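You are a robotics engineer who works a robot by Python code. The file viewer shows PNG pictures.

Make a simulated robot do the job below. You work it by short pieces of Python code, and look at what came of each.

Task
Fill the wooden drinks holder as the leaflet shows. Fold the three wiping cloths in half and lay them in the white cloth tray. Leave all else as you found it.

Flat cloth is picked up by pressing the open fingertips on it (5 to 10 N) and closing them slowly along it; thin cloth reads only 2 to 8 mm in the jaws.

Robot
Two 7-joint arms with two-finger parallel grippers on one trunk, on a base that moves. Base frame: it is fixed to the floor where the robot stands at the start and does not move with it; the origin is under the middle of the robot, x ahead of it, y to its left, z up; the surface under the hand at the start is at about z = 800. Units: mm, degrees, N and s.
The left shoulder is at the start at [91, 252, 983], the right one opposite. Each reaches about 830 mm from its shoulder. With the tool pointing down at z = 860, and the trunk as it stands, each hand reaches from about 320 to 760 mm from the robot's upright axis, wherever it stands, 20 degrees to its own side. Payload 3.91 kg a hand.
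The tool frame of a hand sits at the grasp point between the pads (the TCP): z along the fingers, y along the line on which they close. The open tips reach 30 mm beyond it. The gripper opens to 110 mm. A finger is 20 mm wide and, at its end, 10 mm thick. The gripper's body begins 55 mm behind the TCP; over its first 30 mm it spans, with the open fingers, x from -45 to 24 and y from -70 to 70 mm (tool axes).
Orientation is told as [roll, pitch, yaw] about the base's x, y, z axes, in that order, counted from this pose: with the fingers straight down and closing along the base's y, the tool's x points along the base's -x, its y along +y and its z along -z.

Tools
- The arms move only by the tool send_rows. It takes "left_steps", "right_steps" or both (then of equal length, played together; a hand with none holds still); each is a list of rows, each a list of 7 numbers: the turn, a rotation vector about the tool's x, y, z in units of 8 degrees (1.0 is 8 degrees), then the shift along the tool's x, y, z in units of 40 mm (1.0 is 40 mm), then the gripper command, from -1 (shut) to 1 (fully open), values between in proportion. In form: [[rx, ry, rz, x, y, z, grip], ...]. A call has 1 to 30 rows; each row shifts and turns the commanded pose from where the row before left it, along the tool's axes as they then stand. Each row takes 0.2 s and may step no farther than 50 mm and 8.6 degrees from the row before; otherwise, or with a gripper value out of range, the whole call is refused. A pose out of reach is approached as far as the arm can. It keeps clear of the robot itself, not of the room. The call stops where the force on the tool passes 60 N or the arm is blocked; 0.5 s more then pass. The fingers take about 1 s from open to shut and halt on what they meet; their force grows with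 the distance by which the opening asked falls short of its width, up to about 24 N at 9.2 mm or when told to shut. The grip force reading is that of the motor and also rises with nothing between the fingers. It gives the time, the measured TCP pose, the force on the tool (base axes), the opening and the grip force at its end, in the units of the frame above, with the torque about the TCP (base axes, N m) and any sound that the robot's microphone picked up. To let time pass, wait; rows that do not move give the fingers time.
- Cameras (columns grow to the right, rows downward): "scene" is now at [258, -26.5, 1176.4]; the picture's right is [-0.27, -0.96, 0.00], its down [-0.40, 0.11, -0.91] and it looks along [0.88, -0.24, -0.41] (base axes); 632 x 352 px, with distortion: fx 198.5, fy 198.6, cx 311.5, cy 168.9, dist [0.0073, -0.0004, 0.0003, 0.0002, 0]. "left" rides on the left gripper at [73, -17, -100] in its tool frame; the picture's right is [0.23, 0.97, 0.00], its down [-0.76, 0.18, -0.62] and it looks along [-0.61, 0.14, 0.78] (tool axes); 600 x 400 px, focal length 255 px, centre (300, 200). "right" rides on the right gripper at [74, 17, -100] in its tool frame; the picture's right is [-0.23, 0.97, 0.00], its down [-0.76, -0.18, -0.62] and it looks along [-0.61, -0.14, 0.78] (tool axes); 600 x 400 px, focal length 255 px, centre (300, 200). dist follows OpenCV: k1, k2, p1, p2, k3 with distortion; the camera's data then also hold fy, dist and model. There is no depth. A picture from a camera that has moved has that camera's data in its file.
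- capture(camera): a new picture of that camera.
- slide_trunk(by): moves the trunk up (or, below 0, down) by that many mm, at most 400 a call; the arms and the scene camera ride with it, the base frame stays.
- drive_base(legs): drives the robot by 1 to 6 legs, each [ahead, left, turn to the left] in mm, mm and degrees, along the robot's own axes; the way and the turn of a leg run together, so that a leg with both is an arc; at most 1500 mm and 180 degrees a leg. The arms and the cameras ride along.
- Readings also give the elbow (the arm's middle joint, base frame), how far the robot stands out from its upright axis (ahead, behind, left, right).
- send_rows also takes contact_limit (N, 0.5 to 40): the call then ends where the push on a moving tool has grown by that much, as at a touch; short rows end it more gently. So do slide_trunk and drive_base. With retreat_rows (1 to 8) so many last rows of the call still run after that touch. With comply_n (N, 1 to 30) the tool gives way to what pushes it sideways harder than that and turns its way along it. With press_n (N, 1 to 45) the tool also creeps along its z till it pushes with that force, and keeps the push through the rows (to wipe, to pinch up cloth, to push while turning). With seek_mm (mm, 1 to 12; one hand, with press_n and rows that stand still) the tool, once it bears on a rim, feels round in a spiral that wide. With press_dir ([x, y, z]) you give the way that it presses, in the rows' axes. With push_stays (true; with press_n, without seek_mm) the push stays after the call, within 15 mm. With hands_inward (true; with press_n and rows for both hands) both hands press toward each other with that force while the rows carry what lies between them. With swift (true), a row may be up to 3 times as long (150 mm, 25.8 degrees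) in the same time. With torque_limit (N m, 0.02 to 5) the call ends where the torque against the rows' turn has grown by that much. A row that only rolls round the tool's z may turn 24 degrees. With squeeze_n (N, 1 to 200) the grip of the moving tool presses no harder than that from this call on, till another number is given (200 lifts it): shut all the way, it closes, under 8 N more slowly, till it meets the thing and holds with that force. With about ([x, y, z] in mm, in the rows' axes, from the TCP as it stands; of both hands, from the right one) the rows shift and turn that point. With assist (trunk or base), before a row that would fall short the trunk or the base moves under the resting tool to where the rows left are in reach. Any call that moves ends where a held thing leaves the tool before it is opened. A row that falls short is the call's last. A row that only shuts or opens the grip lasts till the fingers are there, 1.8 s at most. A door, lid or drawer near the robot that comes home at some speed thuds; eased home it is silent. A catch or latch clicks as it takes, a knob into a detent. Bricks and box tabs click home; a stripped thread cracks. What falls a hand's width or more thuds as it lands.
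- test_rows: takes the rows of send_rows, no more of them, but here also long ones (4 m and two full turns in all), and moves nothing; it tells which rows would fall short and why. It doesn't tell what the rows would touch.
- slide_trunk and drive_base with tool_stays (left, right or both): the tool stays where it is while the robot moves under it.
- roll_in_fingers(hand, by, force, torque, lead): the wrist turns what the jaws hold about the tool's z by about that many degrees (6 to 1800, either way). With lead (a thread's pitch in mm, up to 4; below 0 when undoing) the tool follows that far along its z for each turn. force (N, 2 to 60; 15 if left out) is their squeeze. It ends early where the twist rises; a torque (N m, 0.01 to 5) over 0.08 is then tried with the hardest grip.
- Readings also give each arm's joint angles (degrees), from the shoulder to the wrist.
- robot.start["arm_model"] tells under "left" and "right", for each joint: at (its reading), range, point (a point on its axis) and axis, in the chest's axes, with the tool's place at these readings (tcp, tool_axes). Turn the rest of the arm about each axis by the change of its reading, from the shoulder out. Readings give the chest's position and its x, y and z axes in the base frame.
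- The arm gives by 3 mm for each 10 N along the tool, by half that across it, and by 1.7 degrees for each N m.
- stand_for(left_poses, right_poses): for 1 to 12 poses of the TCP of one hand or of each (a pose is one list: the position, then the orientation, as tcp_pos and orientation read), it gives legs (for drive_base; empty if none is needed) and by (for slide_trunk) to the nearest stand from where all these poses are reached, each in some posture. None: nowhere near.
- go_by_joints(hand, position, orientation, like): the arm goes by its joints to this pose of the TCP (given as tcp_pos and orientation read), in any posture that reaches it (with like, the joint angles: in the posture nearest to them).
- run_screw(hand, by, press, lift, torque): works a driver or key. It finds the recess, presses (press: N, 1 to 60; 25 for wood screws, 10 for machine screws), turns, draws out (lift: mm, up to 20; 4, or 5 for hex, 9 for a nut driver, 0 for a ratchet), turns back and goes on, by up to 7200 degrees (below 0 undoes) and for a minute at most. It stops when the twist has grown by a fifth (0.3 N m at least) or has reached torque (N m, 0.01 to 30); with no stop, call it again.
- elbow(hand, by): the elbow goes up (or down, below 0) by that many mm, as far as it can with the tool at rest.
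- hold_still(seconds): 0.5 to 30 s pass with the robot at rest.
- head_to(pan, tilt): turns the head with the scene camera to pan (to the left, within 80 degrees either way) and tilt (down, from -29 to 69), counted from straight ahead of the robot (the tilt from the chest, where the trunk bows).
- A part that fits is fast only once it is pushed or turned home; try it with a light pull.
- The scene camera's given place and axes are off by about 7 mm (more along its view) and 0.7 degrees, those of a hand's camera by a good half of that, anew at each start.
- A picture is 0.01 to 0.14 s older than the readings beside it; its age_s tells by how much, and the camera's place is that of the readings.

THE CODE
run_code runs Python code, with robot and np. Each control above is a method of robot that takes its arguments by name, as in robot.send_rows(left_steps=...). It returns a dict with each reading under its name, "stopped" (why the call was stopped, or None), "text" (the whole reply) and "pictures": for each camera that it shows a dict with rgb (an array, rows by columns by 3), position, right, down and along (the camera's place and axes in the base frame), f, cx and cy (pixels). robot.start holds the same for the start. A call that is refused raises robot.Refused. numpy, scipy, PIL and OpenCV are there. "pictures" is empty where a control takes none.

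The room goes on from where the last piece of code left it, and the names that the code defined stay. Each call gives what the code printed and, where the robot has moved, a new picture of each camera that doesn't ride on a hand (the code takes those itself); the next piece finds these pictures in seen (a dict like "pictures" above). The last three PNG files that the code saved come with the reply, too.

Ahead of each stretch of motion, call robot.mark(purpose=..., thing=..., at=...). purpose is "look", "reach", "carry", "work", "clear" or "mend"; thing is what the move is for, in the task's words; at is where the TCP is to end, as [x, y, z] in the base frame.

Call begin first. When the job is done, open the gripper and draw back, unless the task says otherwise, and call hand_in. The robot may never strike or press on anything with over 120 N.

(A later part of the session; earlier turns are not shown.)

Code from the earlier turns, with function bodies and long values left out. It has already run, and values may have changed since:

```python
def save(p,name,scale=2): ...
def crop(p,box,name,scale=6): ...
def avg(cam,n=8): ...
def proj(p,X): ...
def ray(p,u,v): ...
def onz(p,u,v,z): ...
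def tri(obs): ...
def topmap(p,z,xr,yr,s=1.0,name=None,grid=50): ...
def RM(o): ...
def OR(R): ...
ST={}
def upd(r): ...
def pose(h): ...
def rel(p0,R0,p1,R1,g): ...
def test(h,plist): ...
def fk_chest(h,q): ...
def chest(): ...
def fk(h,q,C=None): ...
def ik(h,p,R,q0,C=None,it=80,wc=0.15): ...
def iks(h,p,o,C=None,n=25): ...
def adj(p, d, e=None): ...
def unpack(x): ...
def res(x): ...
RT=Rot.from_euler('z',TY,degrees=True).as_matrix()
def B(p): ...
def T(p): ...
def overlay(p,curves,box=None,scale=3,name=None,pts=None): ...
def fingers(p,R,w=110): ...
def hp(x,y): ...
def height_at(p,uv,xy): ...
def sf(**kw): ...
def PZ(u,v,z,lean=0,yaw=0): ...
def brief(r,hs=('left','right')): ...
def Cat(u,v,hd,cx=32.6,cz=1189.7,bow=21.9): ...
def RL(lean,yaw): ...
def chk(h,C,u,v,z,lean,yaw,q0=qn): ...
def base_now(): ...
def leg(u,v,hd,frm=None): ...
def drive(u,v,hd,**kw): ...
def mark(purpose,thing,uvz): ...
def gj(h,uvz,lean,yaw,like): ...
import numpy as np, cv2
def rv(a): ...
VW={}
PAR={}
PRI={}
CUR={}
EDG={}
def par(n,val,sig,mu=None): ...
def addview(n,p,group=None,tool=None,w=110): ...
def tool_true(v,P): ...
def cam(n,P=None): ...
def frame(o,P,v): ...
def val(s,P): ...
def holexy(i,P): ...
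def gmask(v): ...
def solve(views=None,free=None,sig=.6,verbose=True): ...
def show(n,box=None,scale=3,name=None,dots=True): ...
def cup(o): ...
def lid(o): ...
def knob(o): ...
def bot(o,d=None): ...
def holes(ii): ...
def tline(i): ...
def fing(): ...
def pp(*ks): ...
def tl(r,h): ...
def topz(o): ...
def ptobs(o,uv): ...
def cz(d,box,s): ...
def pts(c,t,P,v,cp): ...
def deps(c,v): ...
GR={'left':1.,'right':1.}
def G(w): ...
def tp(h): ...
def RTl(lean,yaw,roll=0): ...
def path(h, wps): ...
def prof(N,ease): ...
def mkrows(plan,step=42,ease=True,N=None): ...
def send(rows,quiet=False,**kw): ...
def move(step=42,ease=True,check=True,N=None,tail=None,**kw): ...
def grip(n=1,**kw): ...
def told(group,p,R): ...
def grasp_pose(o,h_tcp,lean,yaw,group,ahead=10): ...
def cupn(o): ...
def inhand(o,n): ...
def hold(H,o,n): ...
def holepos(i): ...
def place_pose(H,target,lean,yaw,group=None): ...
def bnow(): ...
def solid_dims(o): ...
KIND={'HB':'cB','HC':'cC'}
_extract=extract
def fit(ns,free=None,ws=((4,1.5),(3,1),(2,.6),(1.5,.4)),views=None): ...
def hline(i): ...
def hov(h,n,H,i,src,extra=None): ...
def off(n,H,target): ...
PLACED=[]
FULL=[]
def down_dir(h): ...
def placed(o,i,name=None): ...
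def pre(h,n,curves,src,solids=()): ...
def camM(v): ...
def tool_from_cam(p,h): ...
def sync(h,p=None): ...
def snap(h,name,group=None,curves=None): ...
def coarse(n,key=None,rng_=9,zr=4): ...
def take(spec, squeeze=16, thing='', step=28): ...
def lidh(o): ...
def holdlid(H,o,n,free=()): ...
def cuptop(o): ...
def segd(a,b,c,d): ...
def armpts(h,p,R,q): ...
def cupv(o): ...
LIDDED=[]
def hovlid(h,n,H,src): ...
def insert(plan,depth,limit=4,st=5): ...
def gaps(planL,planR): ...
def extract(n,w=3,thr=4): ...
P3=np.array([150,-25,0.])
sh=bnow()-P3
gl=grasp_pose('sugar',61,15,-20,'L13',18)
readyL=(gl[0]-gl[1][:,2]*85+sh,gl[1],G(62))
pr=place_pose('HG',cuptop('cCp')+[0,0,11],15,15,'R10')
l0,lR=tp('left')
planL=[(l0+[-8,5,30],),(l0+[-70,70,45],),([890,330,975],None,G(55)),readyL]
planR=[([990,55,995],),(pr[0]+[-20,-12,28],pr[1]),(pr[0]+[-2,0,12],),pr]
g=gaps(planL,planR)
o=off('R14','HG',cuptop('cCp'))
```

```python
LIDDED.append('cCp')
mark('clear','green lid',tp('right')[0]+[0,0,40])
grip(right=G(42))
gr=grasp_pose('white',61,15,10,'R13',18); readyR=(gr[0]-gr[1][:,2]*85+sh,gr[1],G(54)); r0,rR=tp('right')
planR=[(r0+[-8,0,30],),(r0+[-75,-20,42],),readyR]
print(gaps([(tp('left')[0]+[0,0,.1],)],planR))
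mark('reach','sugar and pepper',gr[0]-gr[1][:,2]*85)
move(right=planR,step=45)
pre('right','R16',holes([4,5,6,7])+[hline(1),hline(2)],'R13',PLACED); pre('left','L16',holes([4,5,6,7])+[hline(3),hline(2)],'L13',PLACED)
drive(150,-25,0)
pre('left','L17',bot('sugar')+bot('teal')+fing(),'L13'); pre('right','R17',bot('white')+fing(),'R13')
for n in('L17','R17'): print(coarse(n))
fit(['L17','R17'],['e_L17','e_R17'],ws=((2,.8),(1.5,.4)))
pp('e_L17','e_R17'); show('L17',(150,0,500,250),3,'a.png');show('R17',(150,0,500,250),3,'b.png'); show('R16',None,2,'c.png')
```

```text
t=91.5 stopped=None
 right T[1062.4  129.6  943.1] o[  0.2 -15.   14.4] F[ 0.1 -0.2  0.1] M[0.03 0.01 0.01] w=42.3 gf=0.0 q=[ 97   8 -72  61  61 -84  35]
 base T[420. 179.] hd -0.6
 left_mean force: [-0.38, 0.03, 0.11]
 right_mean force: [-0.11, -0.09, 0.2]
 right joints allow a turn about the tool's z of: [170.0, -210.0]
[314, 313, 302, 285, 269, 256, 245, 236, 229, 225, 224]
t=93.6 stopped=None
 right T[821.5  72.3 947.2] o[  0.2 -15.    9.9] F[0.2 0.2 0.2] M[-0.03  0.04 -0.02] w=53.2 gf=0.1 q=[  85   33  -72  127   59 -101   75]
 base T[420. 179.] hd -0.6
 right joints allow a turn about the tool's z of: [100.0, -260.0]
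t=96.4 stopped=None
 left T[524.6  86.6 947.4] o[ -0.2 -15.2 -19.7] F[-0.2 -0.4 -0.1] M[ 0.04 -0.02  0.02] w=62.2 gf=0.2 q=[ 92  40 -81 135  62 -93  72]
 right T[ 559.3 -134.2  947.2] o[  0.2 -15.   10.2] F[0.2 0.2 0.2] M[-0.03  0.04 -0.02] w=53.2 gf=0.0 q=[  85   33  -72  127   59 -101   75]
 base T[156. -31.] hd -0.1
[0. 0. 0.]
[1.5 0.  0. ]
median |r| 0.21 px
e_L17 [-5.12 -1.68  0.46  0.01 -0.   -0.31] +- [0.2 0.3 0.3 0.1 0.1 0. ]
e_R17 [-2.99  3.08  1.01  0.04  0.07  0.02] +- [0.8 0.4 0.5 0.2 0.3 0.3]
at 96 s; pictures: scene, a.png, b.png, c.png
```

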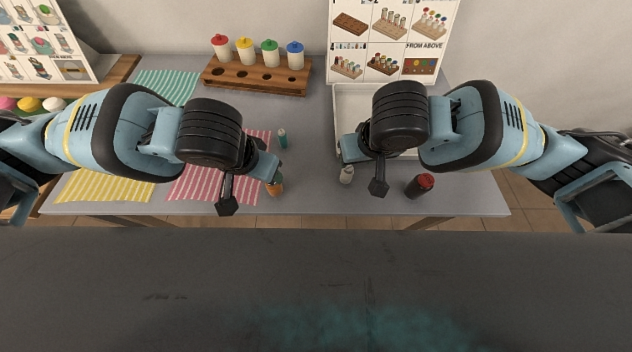

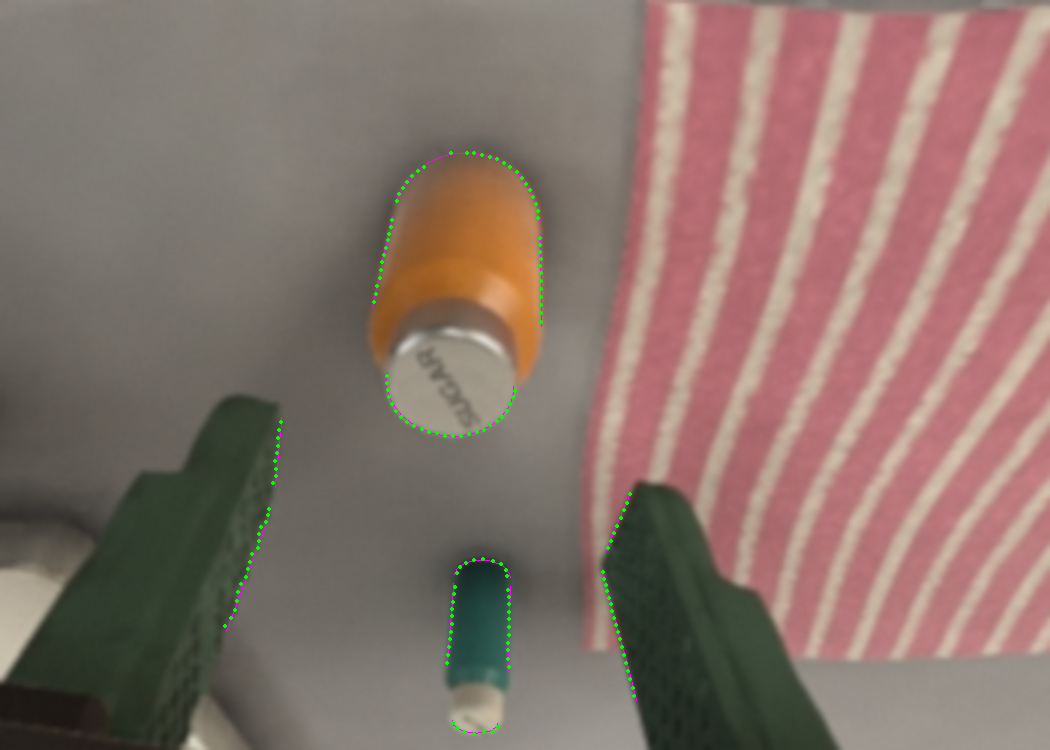

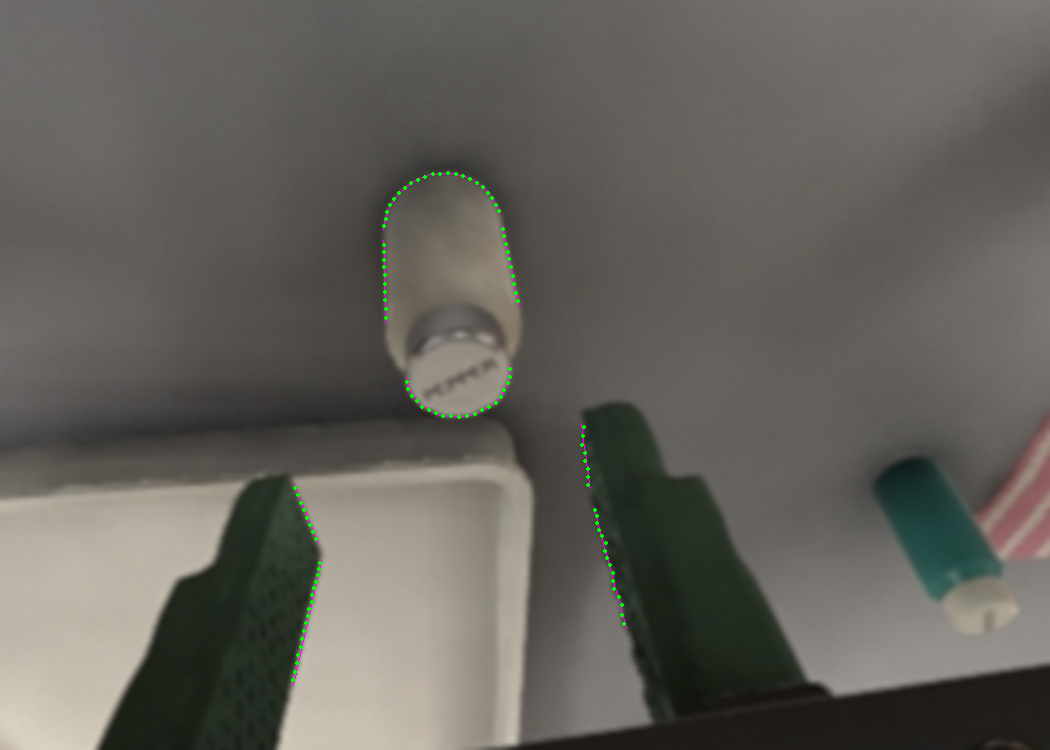

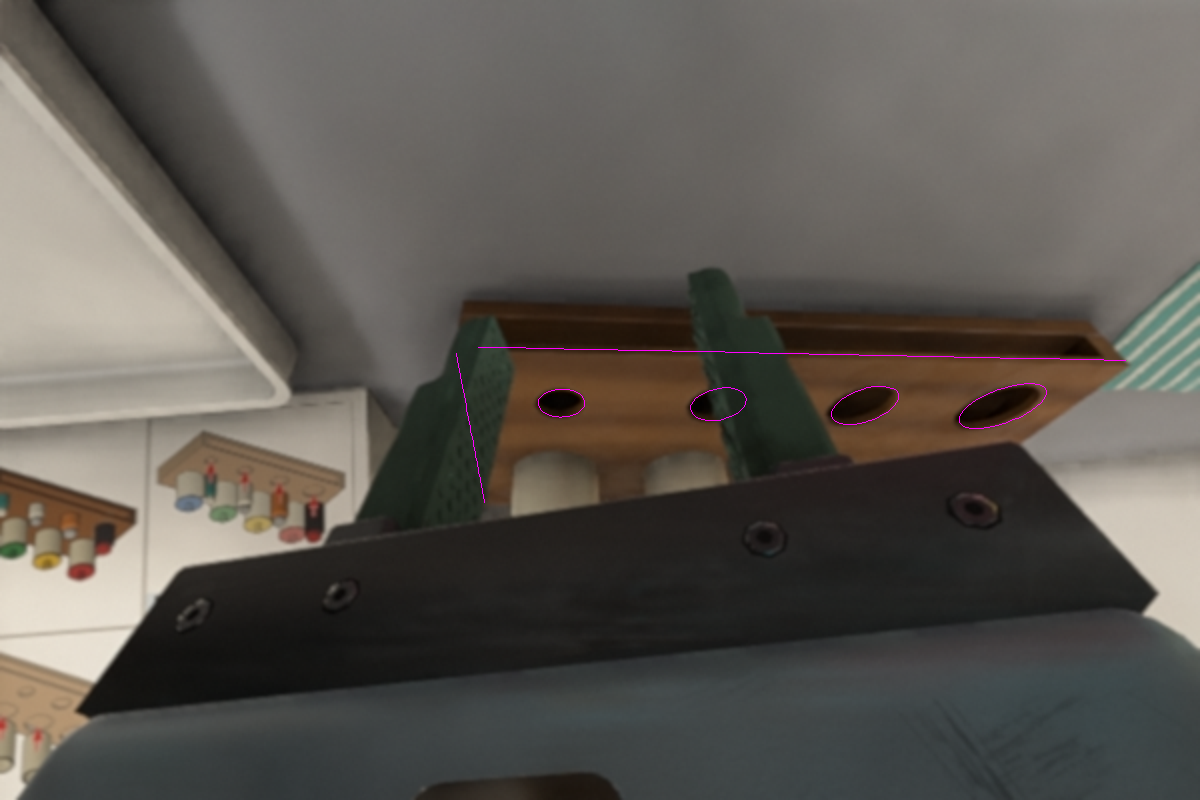

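```python
def takeb(spec,thing):
    g={h:grasp_pose(s[0],s[1],15,s[2],s[3],18) for h,s in spec.items()}
    mark('reach',thing,next(iter(g.values()))[0])
    r=send(mkrows({h:[(p-R[:,2]*48,R),(p,R)] for h,(p,R) in g.items()},26),quiet=True)
    if r['stopped']: brief(r); raise RuntimeError('stopped')
    for h,s in spec.items():
        n=s[4]+'_o'; snap(h,n,s[3],bot(s[0])); fit([n,s[3]],['e_'+s[3],'d_'+s[0]],ws=((3,1),(2,.6),(1.5,.4))); pp('d_'+s[0],'e_'+s[3]); print('in hand',inhand(s[0],n)[0].round(1))
    grip(**{h:-1 for h in spec},squeeze_n=16)
    for h,s in spec.items():
        H=s[4]; n=H+'_g'; snap(h,n,s[3]); KIND[H]=s[0]; hold(H,s[0],n); PRI[H][1][:]=[2,2,.5,1,1]; CUR[n]=bot(H,'d_'+s[0])
        a0=PAR[H].copy(); fit([n],[H],ws=((3,1),(2,.6),(1.5,.4))); print(H,a0.round(1),PAR[H].round(1))
        show(n,(200,50,400,270),4,h+'.png')
takeb(dict(left=('sugar',61,-20,'L17','HS'),right=('white',61,10,'R17','HW')),'sugar and pepper')
```

```text
median |r| 0.22 px
d_sugar [20.5 14.4 70.2 52. ] +- [0.1 0.1 0.3 0. ]
e_L17 [-4.18 -2.86 -0.79  0.4  -0.14 -0.21] +- [0.2 0.1 0.3 0.  0.1 0. ]
in hand [12.4  0.4 58. ]
median |r| 0.21 px
d_white [17.2 12.4 66.2 48. ] +- [0.1 0.2 0.4 0. ]
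e_R17 [-3.86  3.94  2.27 -0.28 -0.08 -0.42] +- [0.6 0.1 0.7 0.1 0.1 0.3]
in hand [10.8 -1.1 60.8]
t=99.0 stopped=None
 left T[538.8  80.4 864.7] o[ -0.2 -15.2 -19.7] F[-0.1 -0.1 -0.3] M[ 0.02 -0.02  0.01] w=39.8 gf=14.5 q=[ 84  38 -87 127  50 -86  68]
 right T[ 575.2 -127.6  864. ] o[  0.1 -15.   10.2] F[ 0.1  0.1 -0.2] M[-0.03 -0.   -0.01] w=32.8 gf=14.5 q=[ 78  32 -78 119  48 -92  71]
 base T[155. -31.] hd 0.0
 left_mean force: [-0.22, -0.15, -0.06]
 right_mean force: [0.19, 0.14, -0.01]
 left joints allow a turn about the tool's z of: [280.0, -140.0]
 right joints allow a turn about the tool's z of: [140.0, -280.0]
median |r| 0.11 px
HS [12.4  0.  58.1  0.   0. ] [12.4 -0.1 58.1  0.4  0.1]
median |r| 0.11 px
HW [10.8  0.  60.8  0.   0. ] [10.8 -0.4 60.9 -0.5 -0. ]
at 99 s; pictures: scene, left.png, right.png
```

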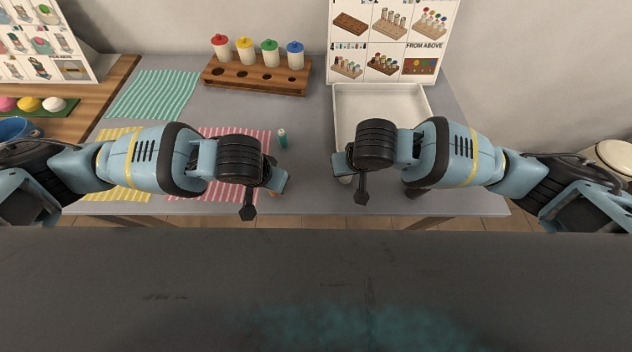

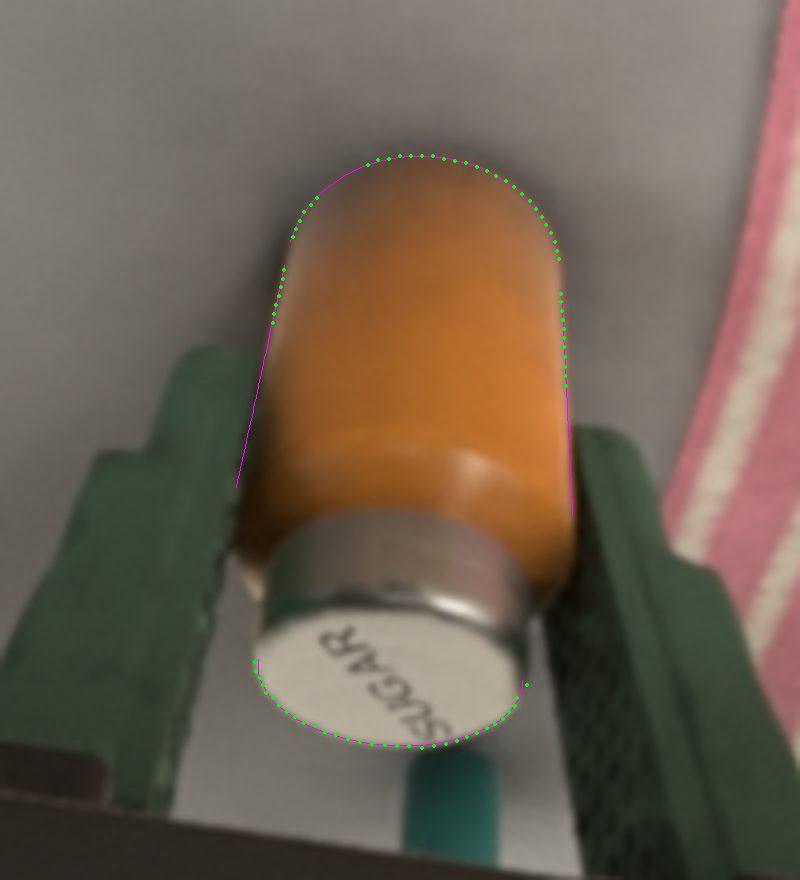

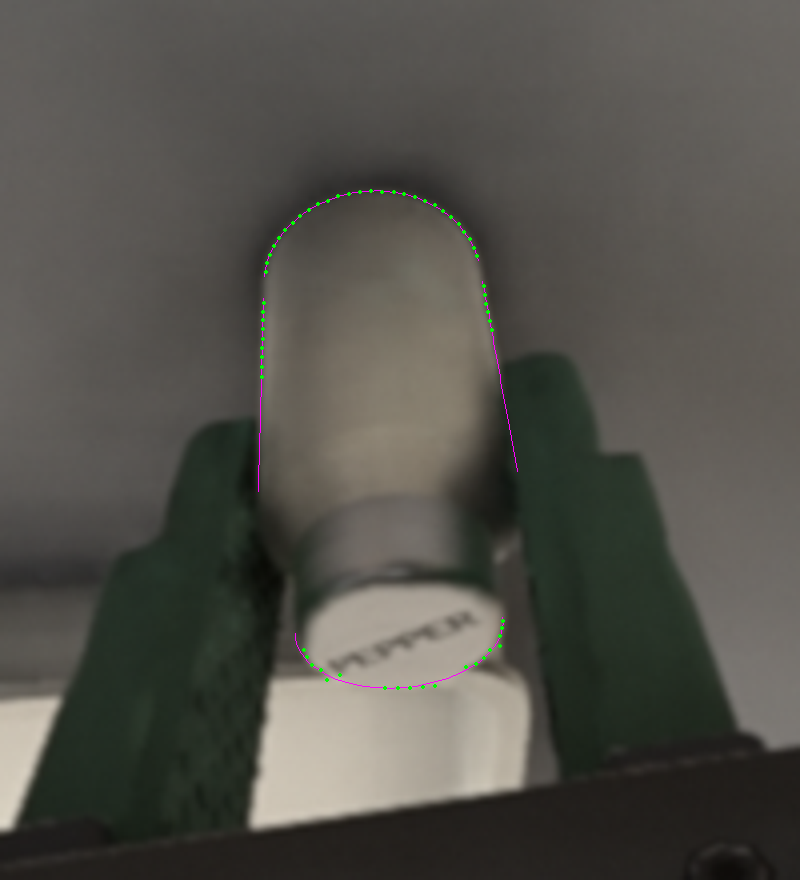

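```python
for n in VW:
    if VW[n]['cam']=='scene' and n in EDG:
        EDG[n]=[e for e in EDG[n] if not(e[0][0]=='hole' and e[0][2]>=4)]
PAR['hr'][:]=[31,25,21.7,18.3,13.8]
hv=['L4','R4','L5','R5','L6','R7','R9','R10','L9','R14']
for n in('R16',): coarse(n,None,5,2); extract(n,2)
for it in range(3):
    for n in hv: extract(n,2.5 if it==0 else 1.5)
    solve(hv,['hr','hg','hb'],sig=.6)
pp('hr','hg','hb')
H2=np.array([345,190,0.]); sh=H2-bnow()
pl=place_pose('HS',holepos(5)+[0,0,8],15,-20,'L14'); l0,lR=tp('left'); r0,rR=tp('right')
mark('carry','sugar and pepper to the front holes',pl[0]-[0,0,31])
move(left=[(l0+[0,0,55],),(l0+[70,-5,108],),(pl[0]+[-20,0,60]-sh,pl[1])],right=[(r0+[0,0,55],),(r0+[40,-25,108],),(np.array([905,15,975])-sh,RTl(15,10))])
drive(345,190,0)
move(left=[(pl[0]+[-3,0,25],pl[1]),pl],step=24)
def hovb(h,n,H,src):
    hov(h,n,H,None,src); CUR[n]=bot(H,'d_'+KIND[H])+holes([j for j in range(4,8) if j not in FULL])+[hline(1),hline(2),hline(3)]
    PRI['e_'+n][1][:]=[1.5,1.5,1,.2,.2,.2]
    for o in PLACED:
        if o[0]=='c': CUR[n]+=cupv(o)[2:]
hovb('left','L18','HS','L14'); print(coarse('L18',None,4,2))
fit(['L18'],['e_L18','HS','hr'],ws=((2,.8),(1.5,.4),(1.5,.4)))
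o=off('L18','HS',holepos(5)); pp('e_L18','HS','hr')
show('L18',(0,0,600,280),2,'a.png');show('L18',(240,50,380,190),7,'b.png')
```

```text
median |r| 0.25 px
median |r| 0.25 px
median |r| 0.25 px
hr [31.  24.4 21.2 17.9 13.7] +- [0.  0.1 0.1 0.1 0.3]
hg [96.2 84.9 36. ] +- [0.  0.1 0.1]
hb [  49.9 -135.   200.1] +- [ 0.1 20.   0. ]
t=101.5 stopped=None
 left T[786.3  26.3 970.1] o[  0.  -15.2 -19.9] F[-0.2 -0.3 -0.6] M[ 0.03 -0.02  0.  ] w=39.8 gf=13.7 q=[102  14 -78  69  69 -83  34]
 right T[ 715.6 -206.6  977. ] o[  0.  -15.1   9.7] F[ 0.1  0.3 -0.2] M[-0.03  0.04 -0.02] w=32.8 gf=14.6 q=[ 92  36 -67  98  64 -93  46]
 base T[155. -31.] hd 0.0
 left joints allow a turn about the tool's z of: [200.0, -170.0]
 right joints allow a turn about the tool's z of: [140.0, -220.0]
t=104.2 stopped=None
 left T[969.6 249.  969.7] o[ -0.3 -15.5 -19.6] F[-0.3 -0.3 -0.4] M[ 0.03 -0.02  0.01] w=39.8 gf=13.8 q=[101  14 -78  69  69 -82  34]
 right T[899.5  15.1 976.3] o[ -0.4 -15.1  10. ] F[ 0.1  0.  -0.5] M[-0.    0.03 -0.02] w=32.8 gf=14.2 q=[ 92  36 -67  98  64 -93  47]
 base T[340. 189.] hd 0.4
t=105.4 stopped=None
 left T[995.5 248.2 909.8] o[ -0.3 -15.4 -19.6] F[-0.2 -0.2 -1. ] M[ 0.02 -0.05  0.  ] w=39.8 gf=14.2 q=[ 97   9 -78  57  66 -76  27]
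 base T[341. 189.] hd 0.4
 left joints allow a turn about the tool's z of: [200.0, -150.0]
[0.5  1.25 0.  ]
median |r| 0.20 px
median |r| 0.15 px
L18 held-target [-0.85 -0.4   7.61] tilt [ 0.46 -0.4 ]
e_L18 [-3.59 -3.49 -2.02  0.13  0.08 -0.24] +- [0.1 0.1 0.1 0.  0.1 0. ]
HS [12.8  0.1 58.2  0.8  0.4] +- [0.1 0.1 0.2 0.2 0.5]
hr [28.5 24.7 22.2 18.2 14. ] +- [5.  0.2 0.1 0.1 0.1]
at 105 s; pictures: scene, a.png, b.png
```

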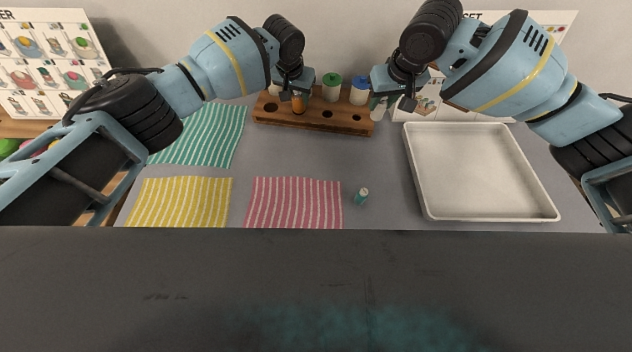

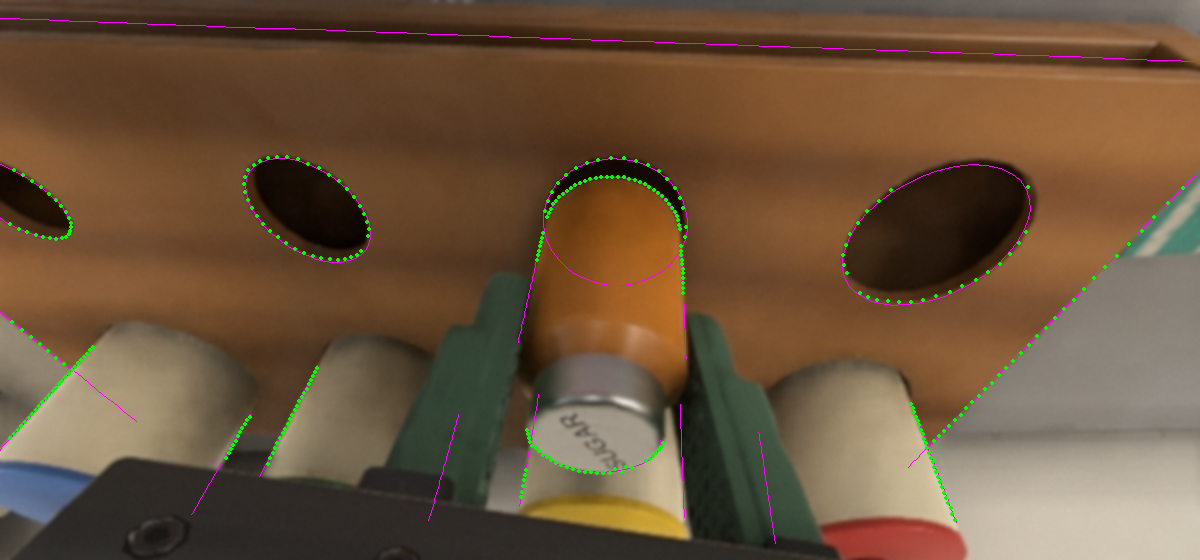

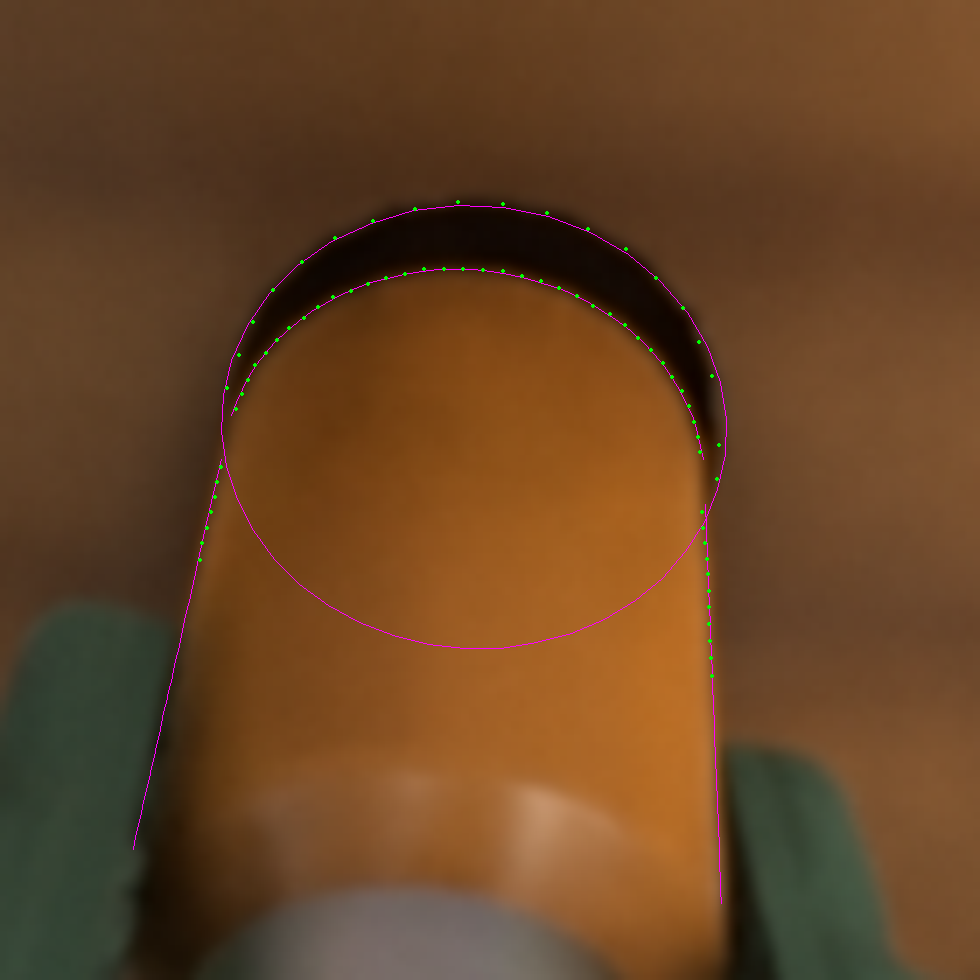

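```python
PAR['hr'][:]=[31,25.3,21.6,18.1,13.8]; PRI['hr'][0][:]=PAR['hr']; PAR['hg'][1]=85.8; PAR['hb'][1]=-129
PRI['hg'][0][2]=36; PRI['hg'][1][2]=.05
hv2=['L18','R4','L4','R14']
for it in range(3):
    extract('L18',2.5 if it==0 else 1.5)
    solve(hv2,['hr','hg','hb','HS']+['e_'+n for n in hv2],sig=.5)
o=off('L18','HS',holepos(5)); pp('e_L18','HS','hr','hg','hb')
show('L18',(0,0,600,280),2,'a.png');show('L18',(240,50,380,190),7,'b.png')
```

```text
median |r| 0.18 px
median |r| 0.18 px
median |r| 0.17 px
L18 held-target [-0.09 -0.42  7.9 ] tilt [ 0.32 -0.36]
e_L18 [-3.65 -3.21 -1.73  0.12 -0.   -0.33] +- [0.1 0.1 0.1 0.  0.1 0. ]
HS [12.8  0.  58.1  0.8  0.3] +- [0.1 0.1 0.3 0.2 0.6]
hr [31.1 24.9 21.5 18.1 14.6] +- [0.1 0.1 0.1 0.1 0.1]
hg [96.5 85.7 36. ] +- [0.1 0.1 0. ]
hb [  49.9 -132.8  200.7] +- [0.2 0.1 0.2]
at 105 s; pictures: a.png, b.png
```

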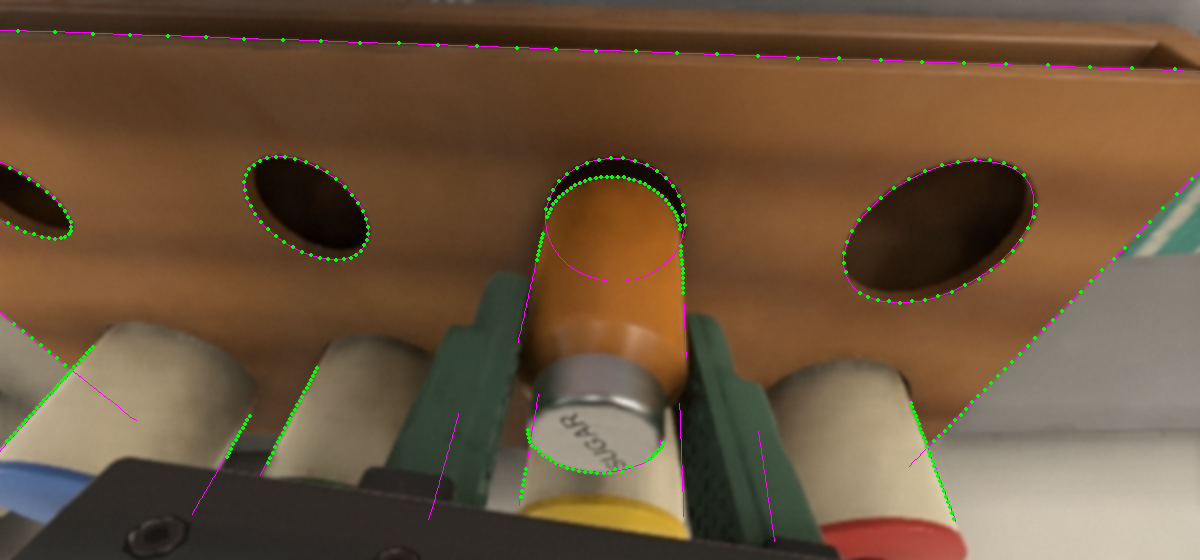

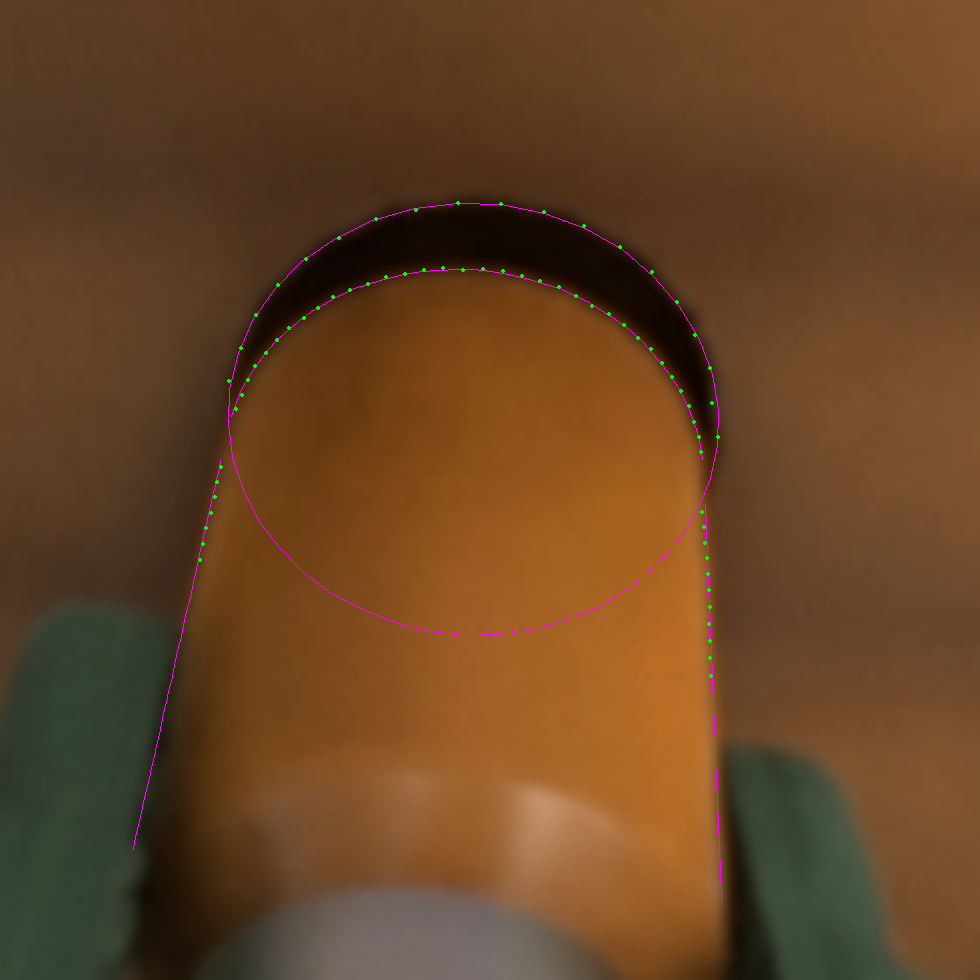

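```python
insert(dict(left=o),26,4,5)
```

```text
t=106.5 stopped=stopped in row 3 (left hand): the force on the tool changed by as much as was asked; the commanded pose now lies on the row's line, as far along as the tool got
 left T[995.8 248.2 904.4] o[ -0.2 -15.4 -19.5] F[ 0.2 -0.  -0.9] M[0.   0.02 0.02] w=39.8 gf=14.5 q=[ 96   9 -78  56  66 -75  27]
 base T[341. 189.] hd 0.4
 left joints allow a turn about the tool's z of: [200.0, -150.0]
 stopped in row 3 (left hand): the force on the tool changed by as much as was asked; the commanded pose now lies on the row's line, as far along as the tool got
left depth -2.6
at 107 s; pictures: scene
```

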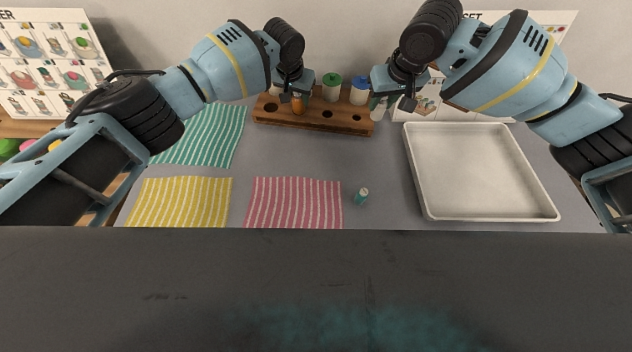

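```python
hovb('left','L19','HS','L18'); fit(['L19'],['e_L19','HS'],ws=((2,.8),(1.5,.4),(1.2,.4)))
o=off('L19','HS',holepos(5)); pp('e_L19','HS')
show('L19',(240,50,380,190),7,'b.png'); crop(VW['L19'],(240,50,380,190),'a.png',7)
```

```text
median |r| 0.19 px
L19 held-target [-0.04 -0.16  2.69] tilt [ 0.4  -0.48]
e_L19 [-3.4  -3.31 -1.66  0.13 -0.05 -0.32] +- [0.1 0.1 0.1 0.  0.1 0. ]
HS [12.8  0.1 58.2  0.9  0.5] +- [0.1 0.1 0.2 0.2 0.5]
at 107 s; pictures: b.png, a.png
```

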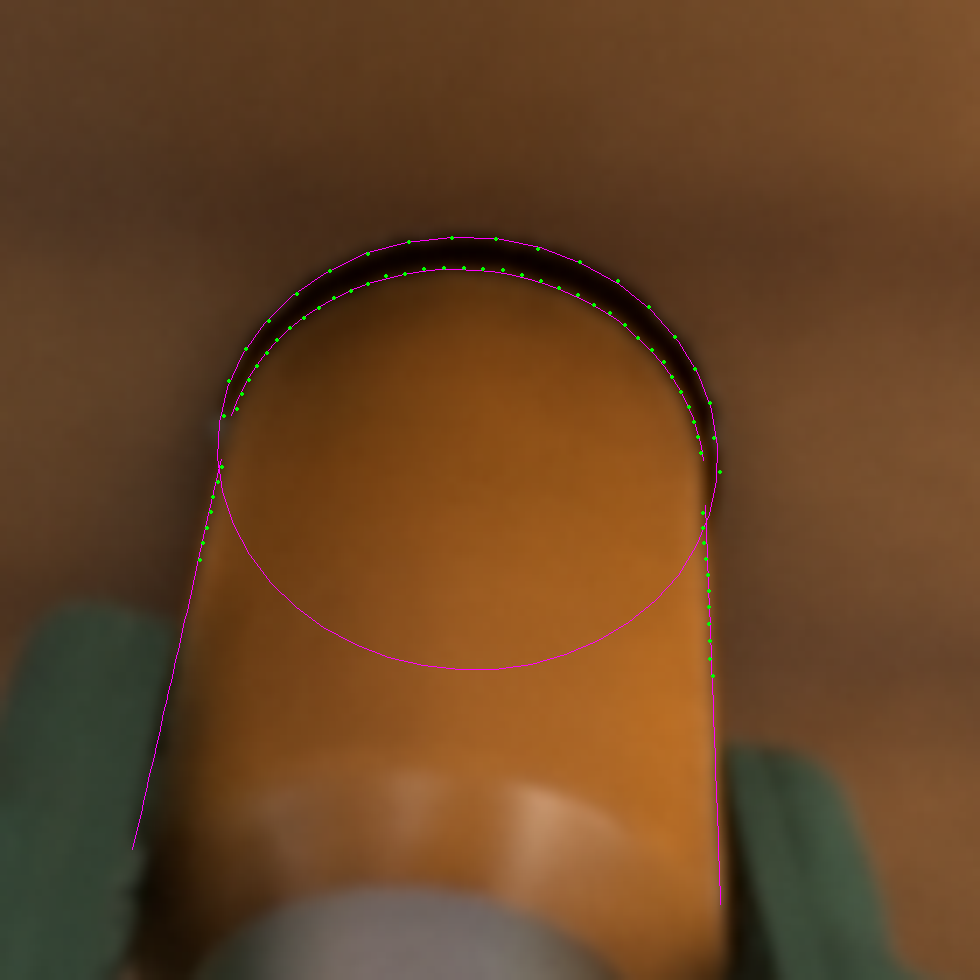

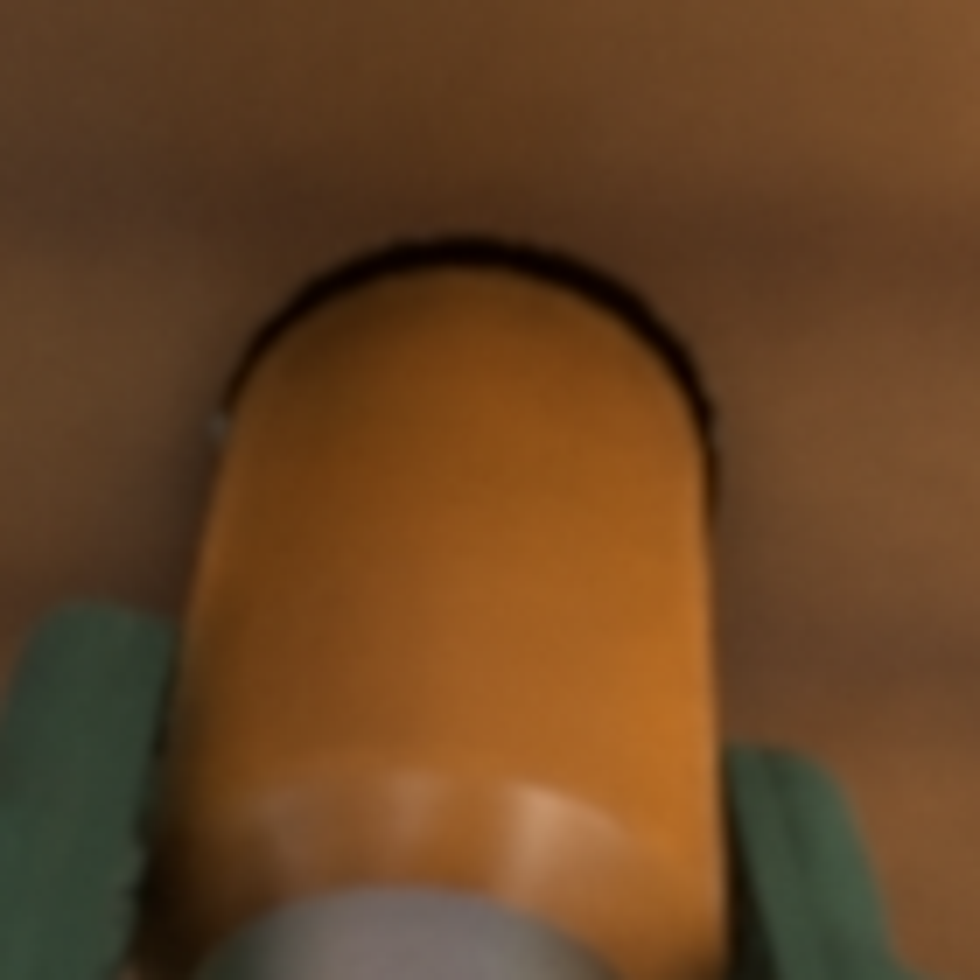

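```python
def lower(h,dxy,dz,limit=4,st=5,first=0.):
    p,R=tp(h); n=int(np.ceil(dz/st)); d=[np.array([dxy[0],dxy[1],first])]+[np.array([0,0,-dz/n])]*n
    r=send({h:[[0,0,0]+[float(a) for a in R.T@x/40]+[GR[h]] for x in d]},contact_limit=limit); print('moved',(tp(h)[0]-p).round(1)); return r
lower('left',[-1.3,0.5],27,first=0.5)
```

```text
t=108.7 stopped=stopped in row 7 (left hand): the force on the tool changed by as much as was asked; the commanded pose now lies on the row's line, as far along as the tool got
 left T[994.7 248.6 880. ] o[ -0.3 -15.3 -19.5] F[-0.7 -0.2 -0.3] M[-0.   -0.04  0.  ] w=39.8 gf=13.9 q=[ 94   8 -79  54  64 -73  26]
 base T[341. 189.] hd 0.4
 left joints allow a turn about the tool's z of: [200.0, -170.0]
 stopped in row 7 (left hand): the force on the tool changed by as much as was asked; the commanded pose now lies on the row's line, as far along as the tool got
moved [ -1.1   0.3 -24.4]
at 109 s; pictures: scene
```

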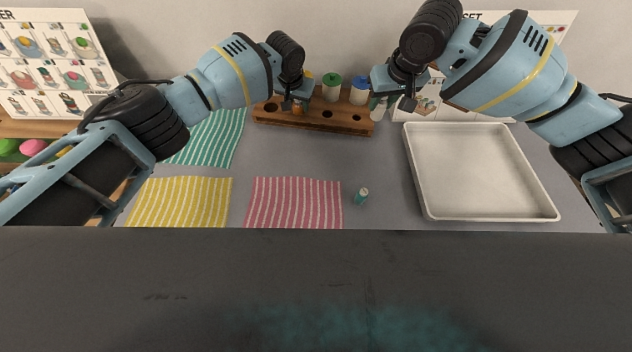

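```python
placed('sugar',5)
mark('clear','sugar',tp('left')[0]+[0,0,60])
grip(left=G(56))
pr=place_pose('HW',holepos(6)+[-.9,0,8],15,10,'R14'); l0,lR=tp('left')
planL=[(l0+[-8,3,50],),(l0+[-60,70,85],),([850,400,975],RTl(15,-30),G(68))]
planR=[([925,50,970],),(pr[0]+[-15,-18,45],pr[1]),(pr[0]+[-2,0,20],),pr]
g=gaps(planL,planR); print(g); assert min(g)>180
mark('carry','pepper into the third front hole',pr[0]-[0,0,31])
move(left=planL,right=planR,step=40)
hovb('right','R19','HW','R14'); print(coarse('R19',None,4,2))
fit(['R19'],['e_R19','HW'],ws=((2,.8),(1.5,.4),(1.5,.4)))
o=off('R19','HW',holepos(6)); pp('e_R19','HW')
show('R19',(0,0,600,280),2,'a.png');show('R19',(230,50,370,190),7,'b.png')
```

```text
t=109.3 stopped=None
 left T[994.8 248.6 879.9] o[ -0.3 -15.3 -19.5] F[-0.4 -0.1 -0.1] M[ 0.01 -0.07 -0.01] w=55.7 gf=0.1 q=[ 94   8 -79  54  64 -73  26]
 base T[341. 189.] hd 0.4
 left_mean force: [-0.36, 0.15, -0.22]
 right_mean force: [0.16, 0.04, -0.46]
 left joints allow a turn about the tool's z of: [200.0, -170.0]
[252, 235, 218, 209, 209, 215, 221, 230, 242, 261, 285]
t=111.4 stopped=None
 left T[850.4 401.2 973.9] o[  0.2 -15.1 -30.4] F[-0.3 -0.   0.5] M[ 0.01 -0.04  0.  ] w=66.9 gf=0.0 q=[ 94  48 -72 110  73 -85  28]
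 right T[979.7 141.7 908.9] o[  0.6 -15.2   9.2] F[ 0.3  0.  -0.3] M[-0.01  0.05 -0.01] w=32.8 gf=14.3 q=[ 92   9 -71  62  56 -82  40]
 base T[341. 189.] hd 0.4
 left joints allow a turn about the tool's z of: [200.0, -160.0]
 right joints allow a turn about the tool's z of: [160.0, -210.0]
[ 0.5  -0.25  0.  ]
median |r| 0.18 px
median |r| 0.14 px
R19 held-target [-1.16  0.08  7.38] tilt [0.58 0.03]
e_R19 [-3.86  6.04  0.88 -0.32  0.06  0.64] +- [0.1 0.1 0.1 0.  0.1 0. ]
HW [11.3 -0.4 60.8 -0.4  0.5] +- [0.1 0.1 0.3 0.1 0.5]
at 111 s; pictures: scene, a.png, b.png
```

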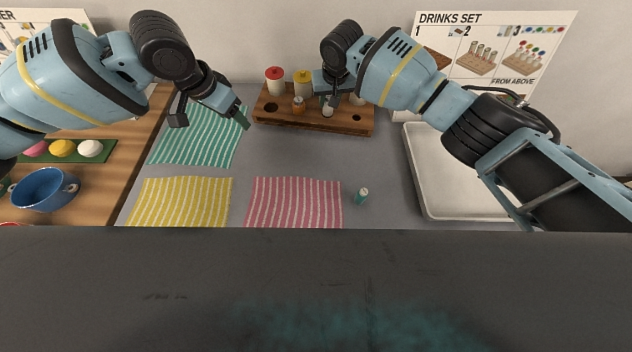

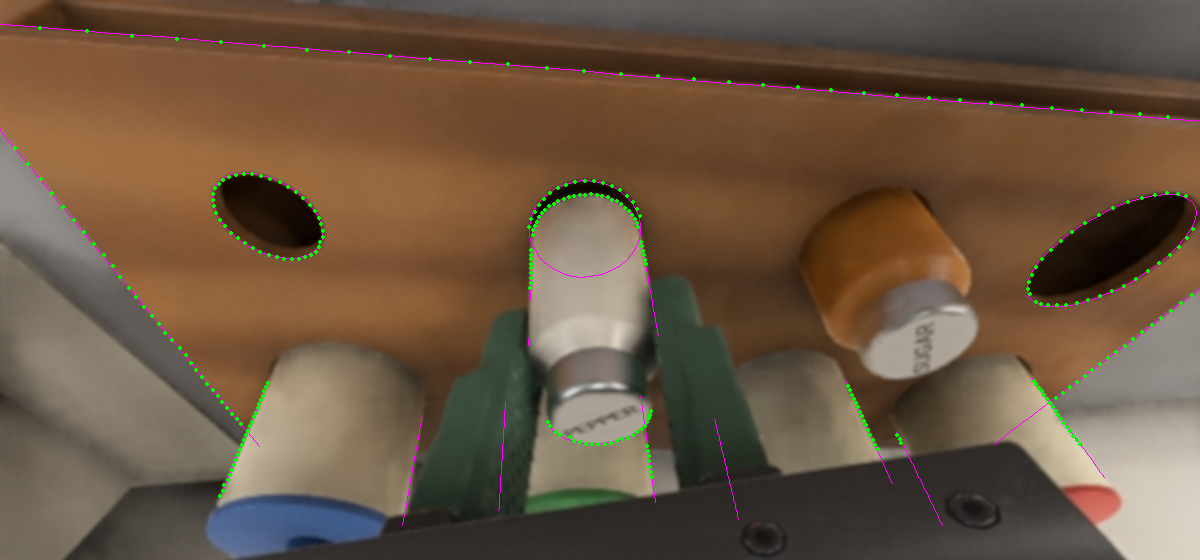

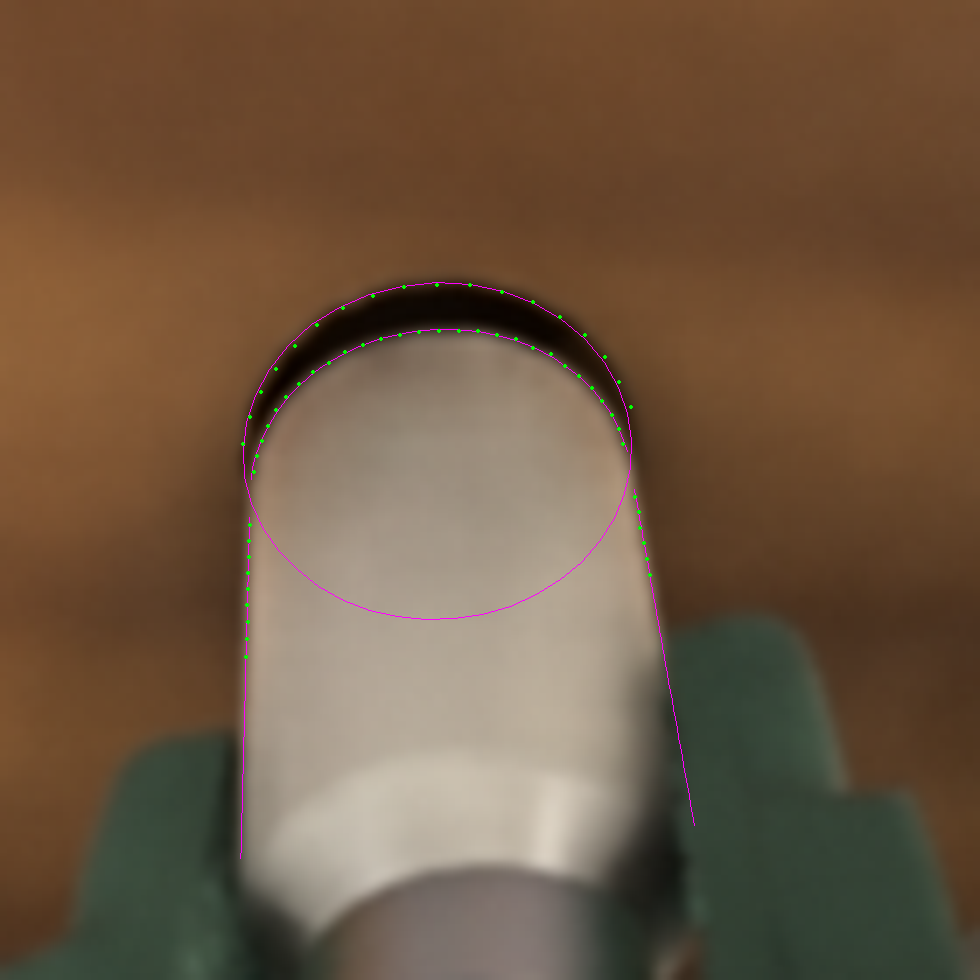

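```python
insert(dict(right=o+[.45,0,0]),27,4,5)
```

```text
t=113.5 stopped=stopped in row 7 (right hand): the force on the tool changed by as much as was asked; the commanded pose now lies on the row's line, as far along as the tool got
 right T[980.  141.7 879.3] o[  0.6 -15.1   9.2] F[ 0.1 -0.1  0.1] M[0.02 0.01 0.01] w=32.8 gf=14.5 q=[ 91   8 -74  60  56 -78  40]
 base T[341. 189.] hd 0.4
 right joints allow a turn about the tool's z of: [160.0, -210.0]
 stopped in row 7 (right hand): the force on the tool changed by as much as was asked; the commanded pose now lies on the row's line, as far along as the tool got
right depth 22.0
at 114 s; pictures: scene
```

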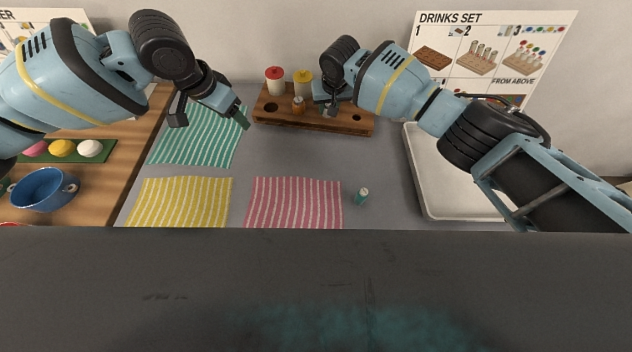

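```python
placed('white',6)
gr=grasp_pose('teal',61,15,10,'R17',18); r0,rR=tp('right')
planR=[(r0+[-8,-1,48],None,G(48)),(r0+[-80,-20,70],None,G(48)),(gr[0]+[30,10,80],gr[1],G(46)),(gr[0]-gr[1][:,2]*62,gr[1],G(46))]
print(test('right',[(B(p[0]),RT@(p[1] if p[1] is not None else rR)) for p in planR]+[(B(gr[0]),RT@gr[1])])['text'])
chk('right',None,*planR[-1][0].round(),15,10,ST['right_joint angles']);chk('right',None,*gr[0].round(),15,10,ST['right_joint angles'])
mark('clear','pepper',r0+[0,0,50])
grip(right=G(48))
mark('reach','teal bottle',planR[-1][0])
move(right=planR,step=42)
pre('right','R20',bot('teal')+holes([7])+[hline(2)]+fing(),'R17',PLACED); print(coarse('R20'))
fit(['R20'],['e_R20'],ws=((2,.8),(1.5,.4))); pp('e_R20'); show('R20',None,2,'a.png')
```

```text
every row is in reach
right (np.float64(677.0), np.float64(57.0), np.float64(923.0), 15, 10) [101.  41. -97. 141.  59. -88.  92.] err 0.0 marg 3 [ 658. -258. 1128.]
right (np.float64(693.0), np.float64(61.0), np.float64(863.0), 15, 10) [ 87.  41. -94. 133.  48. -87.  85.] err 0.0 marg 11 [ 640. -255. 1067.]
t=114.1 stopped=None
 right T[980.  141.7 879.3] o[  0.6 -15.2   9.2] F[ 0.1 -0.1  0.1] M[0.01 0.01 0.01] w=47.9 gf=0.1 q=[ 91   8 -74  60  56 -78  40]
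 base T[341. 189.] hd 0.4
 left_mean force: [-0.07, 0.08, 0.25]
 right_mean force: [0.13, -0.09, 0.16]
 right joints allow a turn about the tool's z of: [160.0, -210.0]
t=116.5 stopped=None
 right T[676.8  56.7 924.5] o[  0.4 -14.7  10.4] F[ 0.  -0.1 -0.1] M[ 0.    0.   -0.01] w=47.9 gf=0.1 q=[  78   40  -74  141   54 -103   80]
 base T[341. 189.] hd 0.4
 right joints allow a turn about the tool's z of: [100.0, -290.0]
[0.  1.5 0. ]
median |r| 0.25 px
e_R20 [-2.29  2.37  1.43 -0.16  0.35  0.01] +- [0.8 0.3 0.6 0.2 0.3 0.3]
at 117 s; pictures: scene, a.png
```

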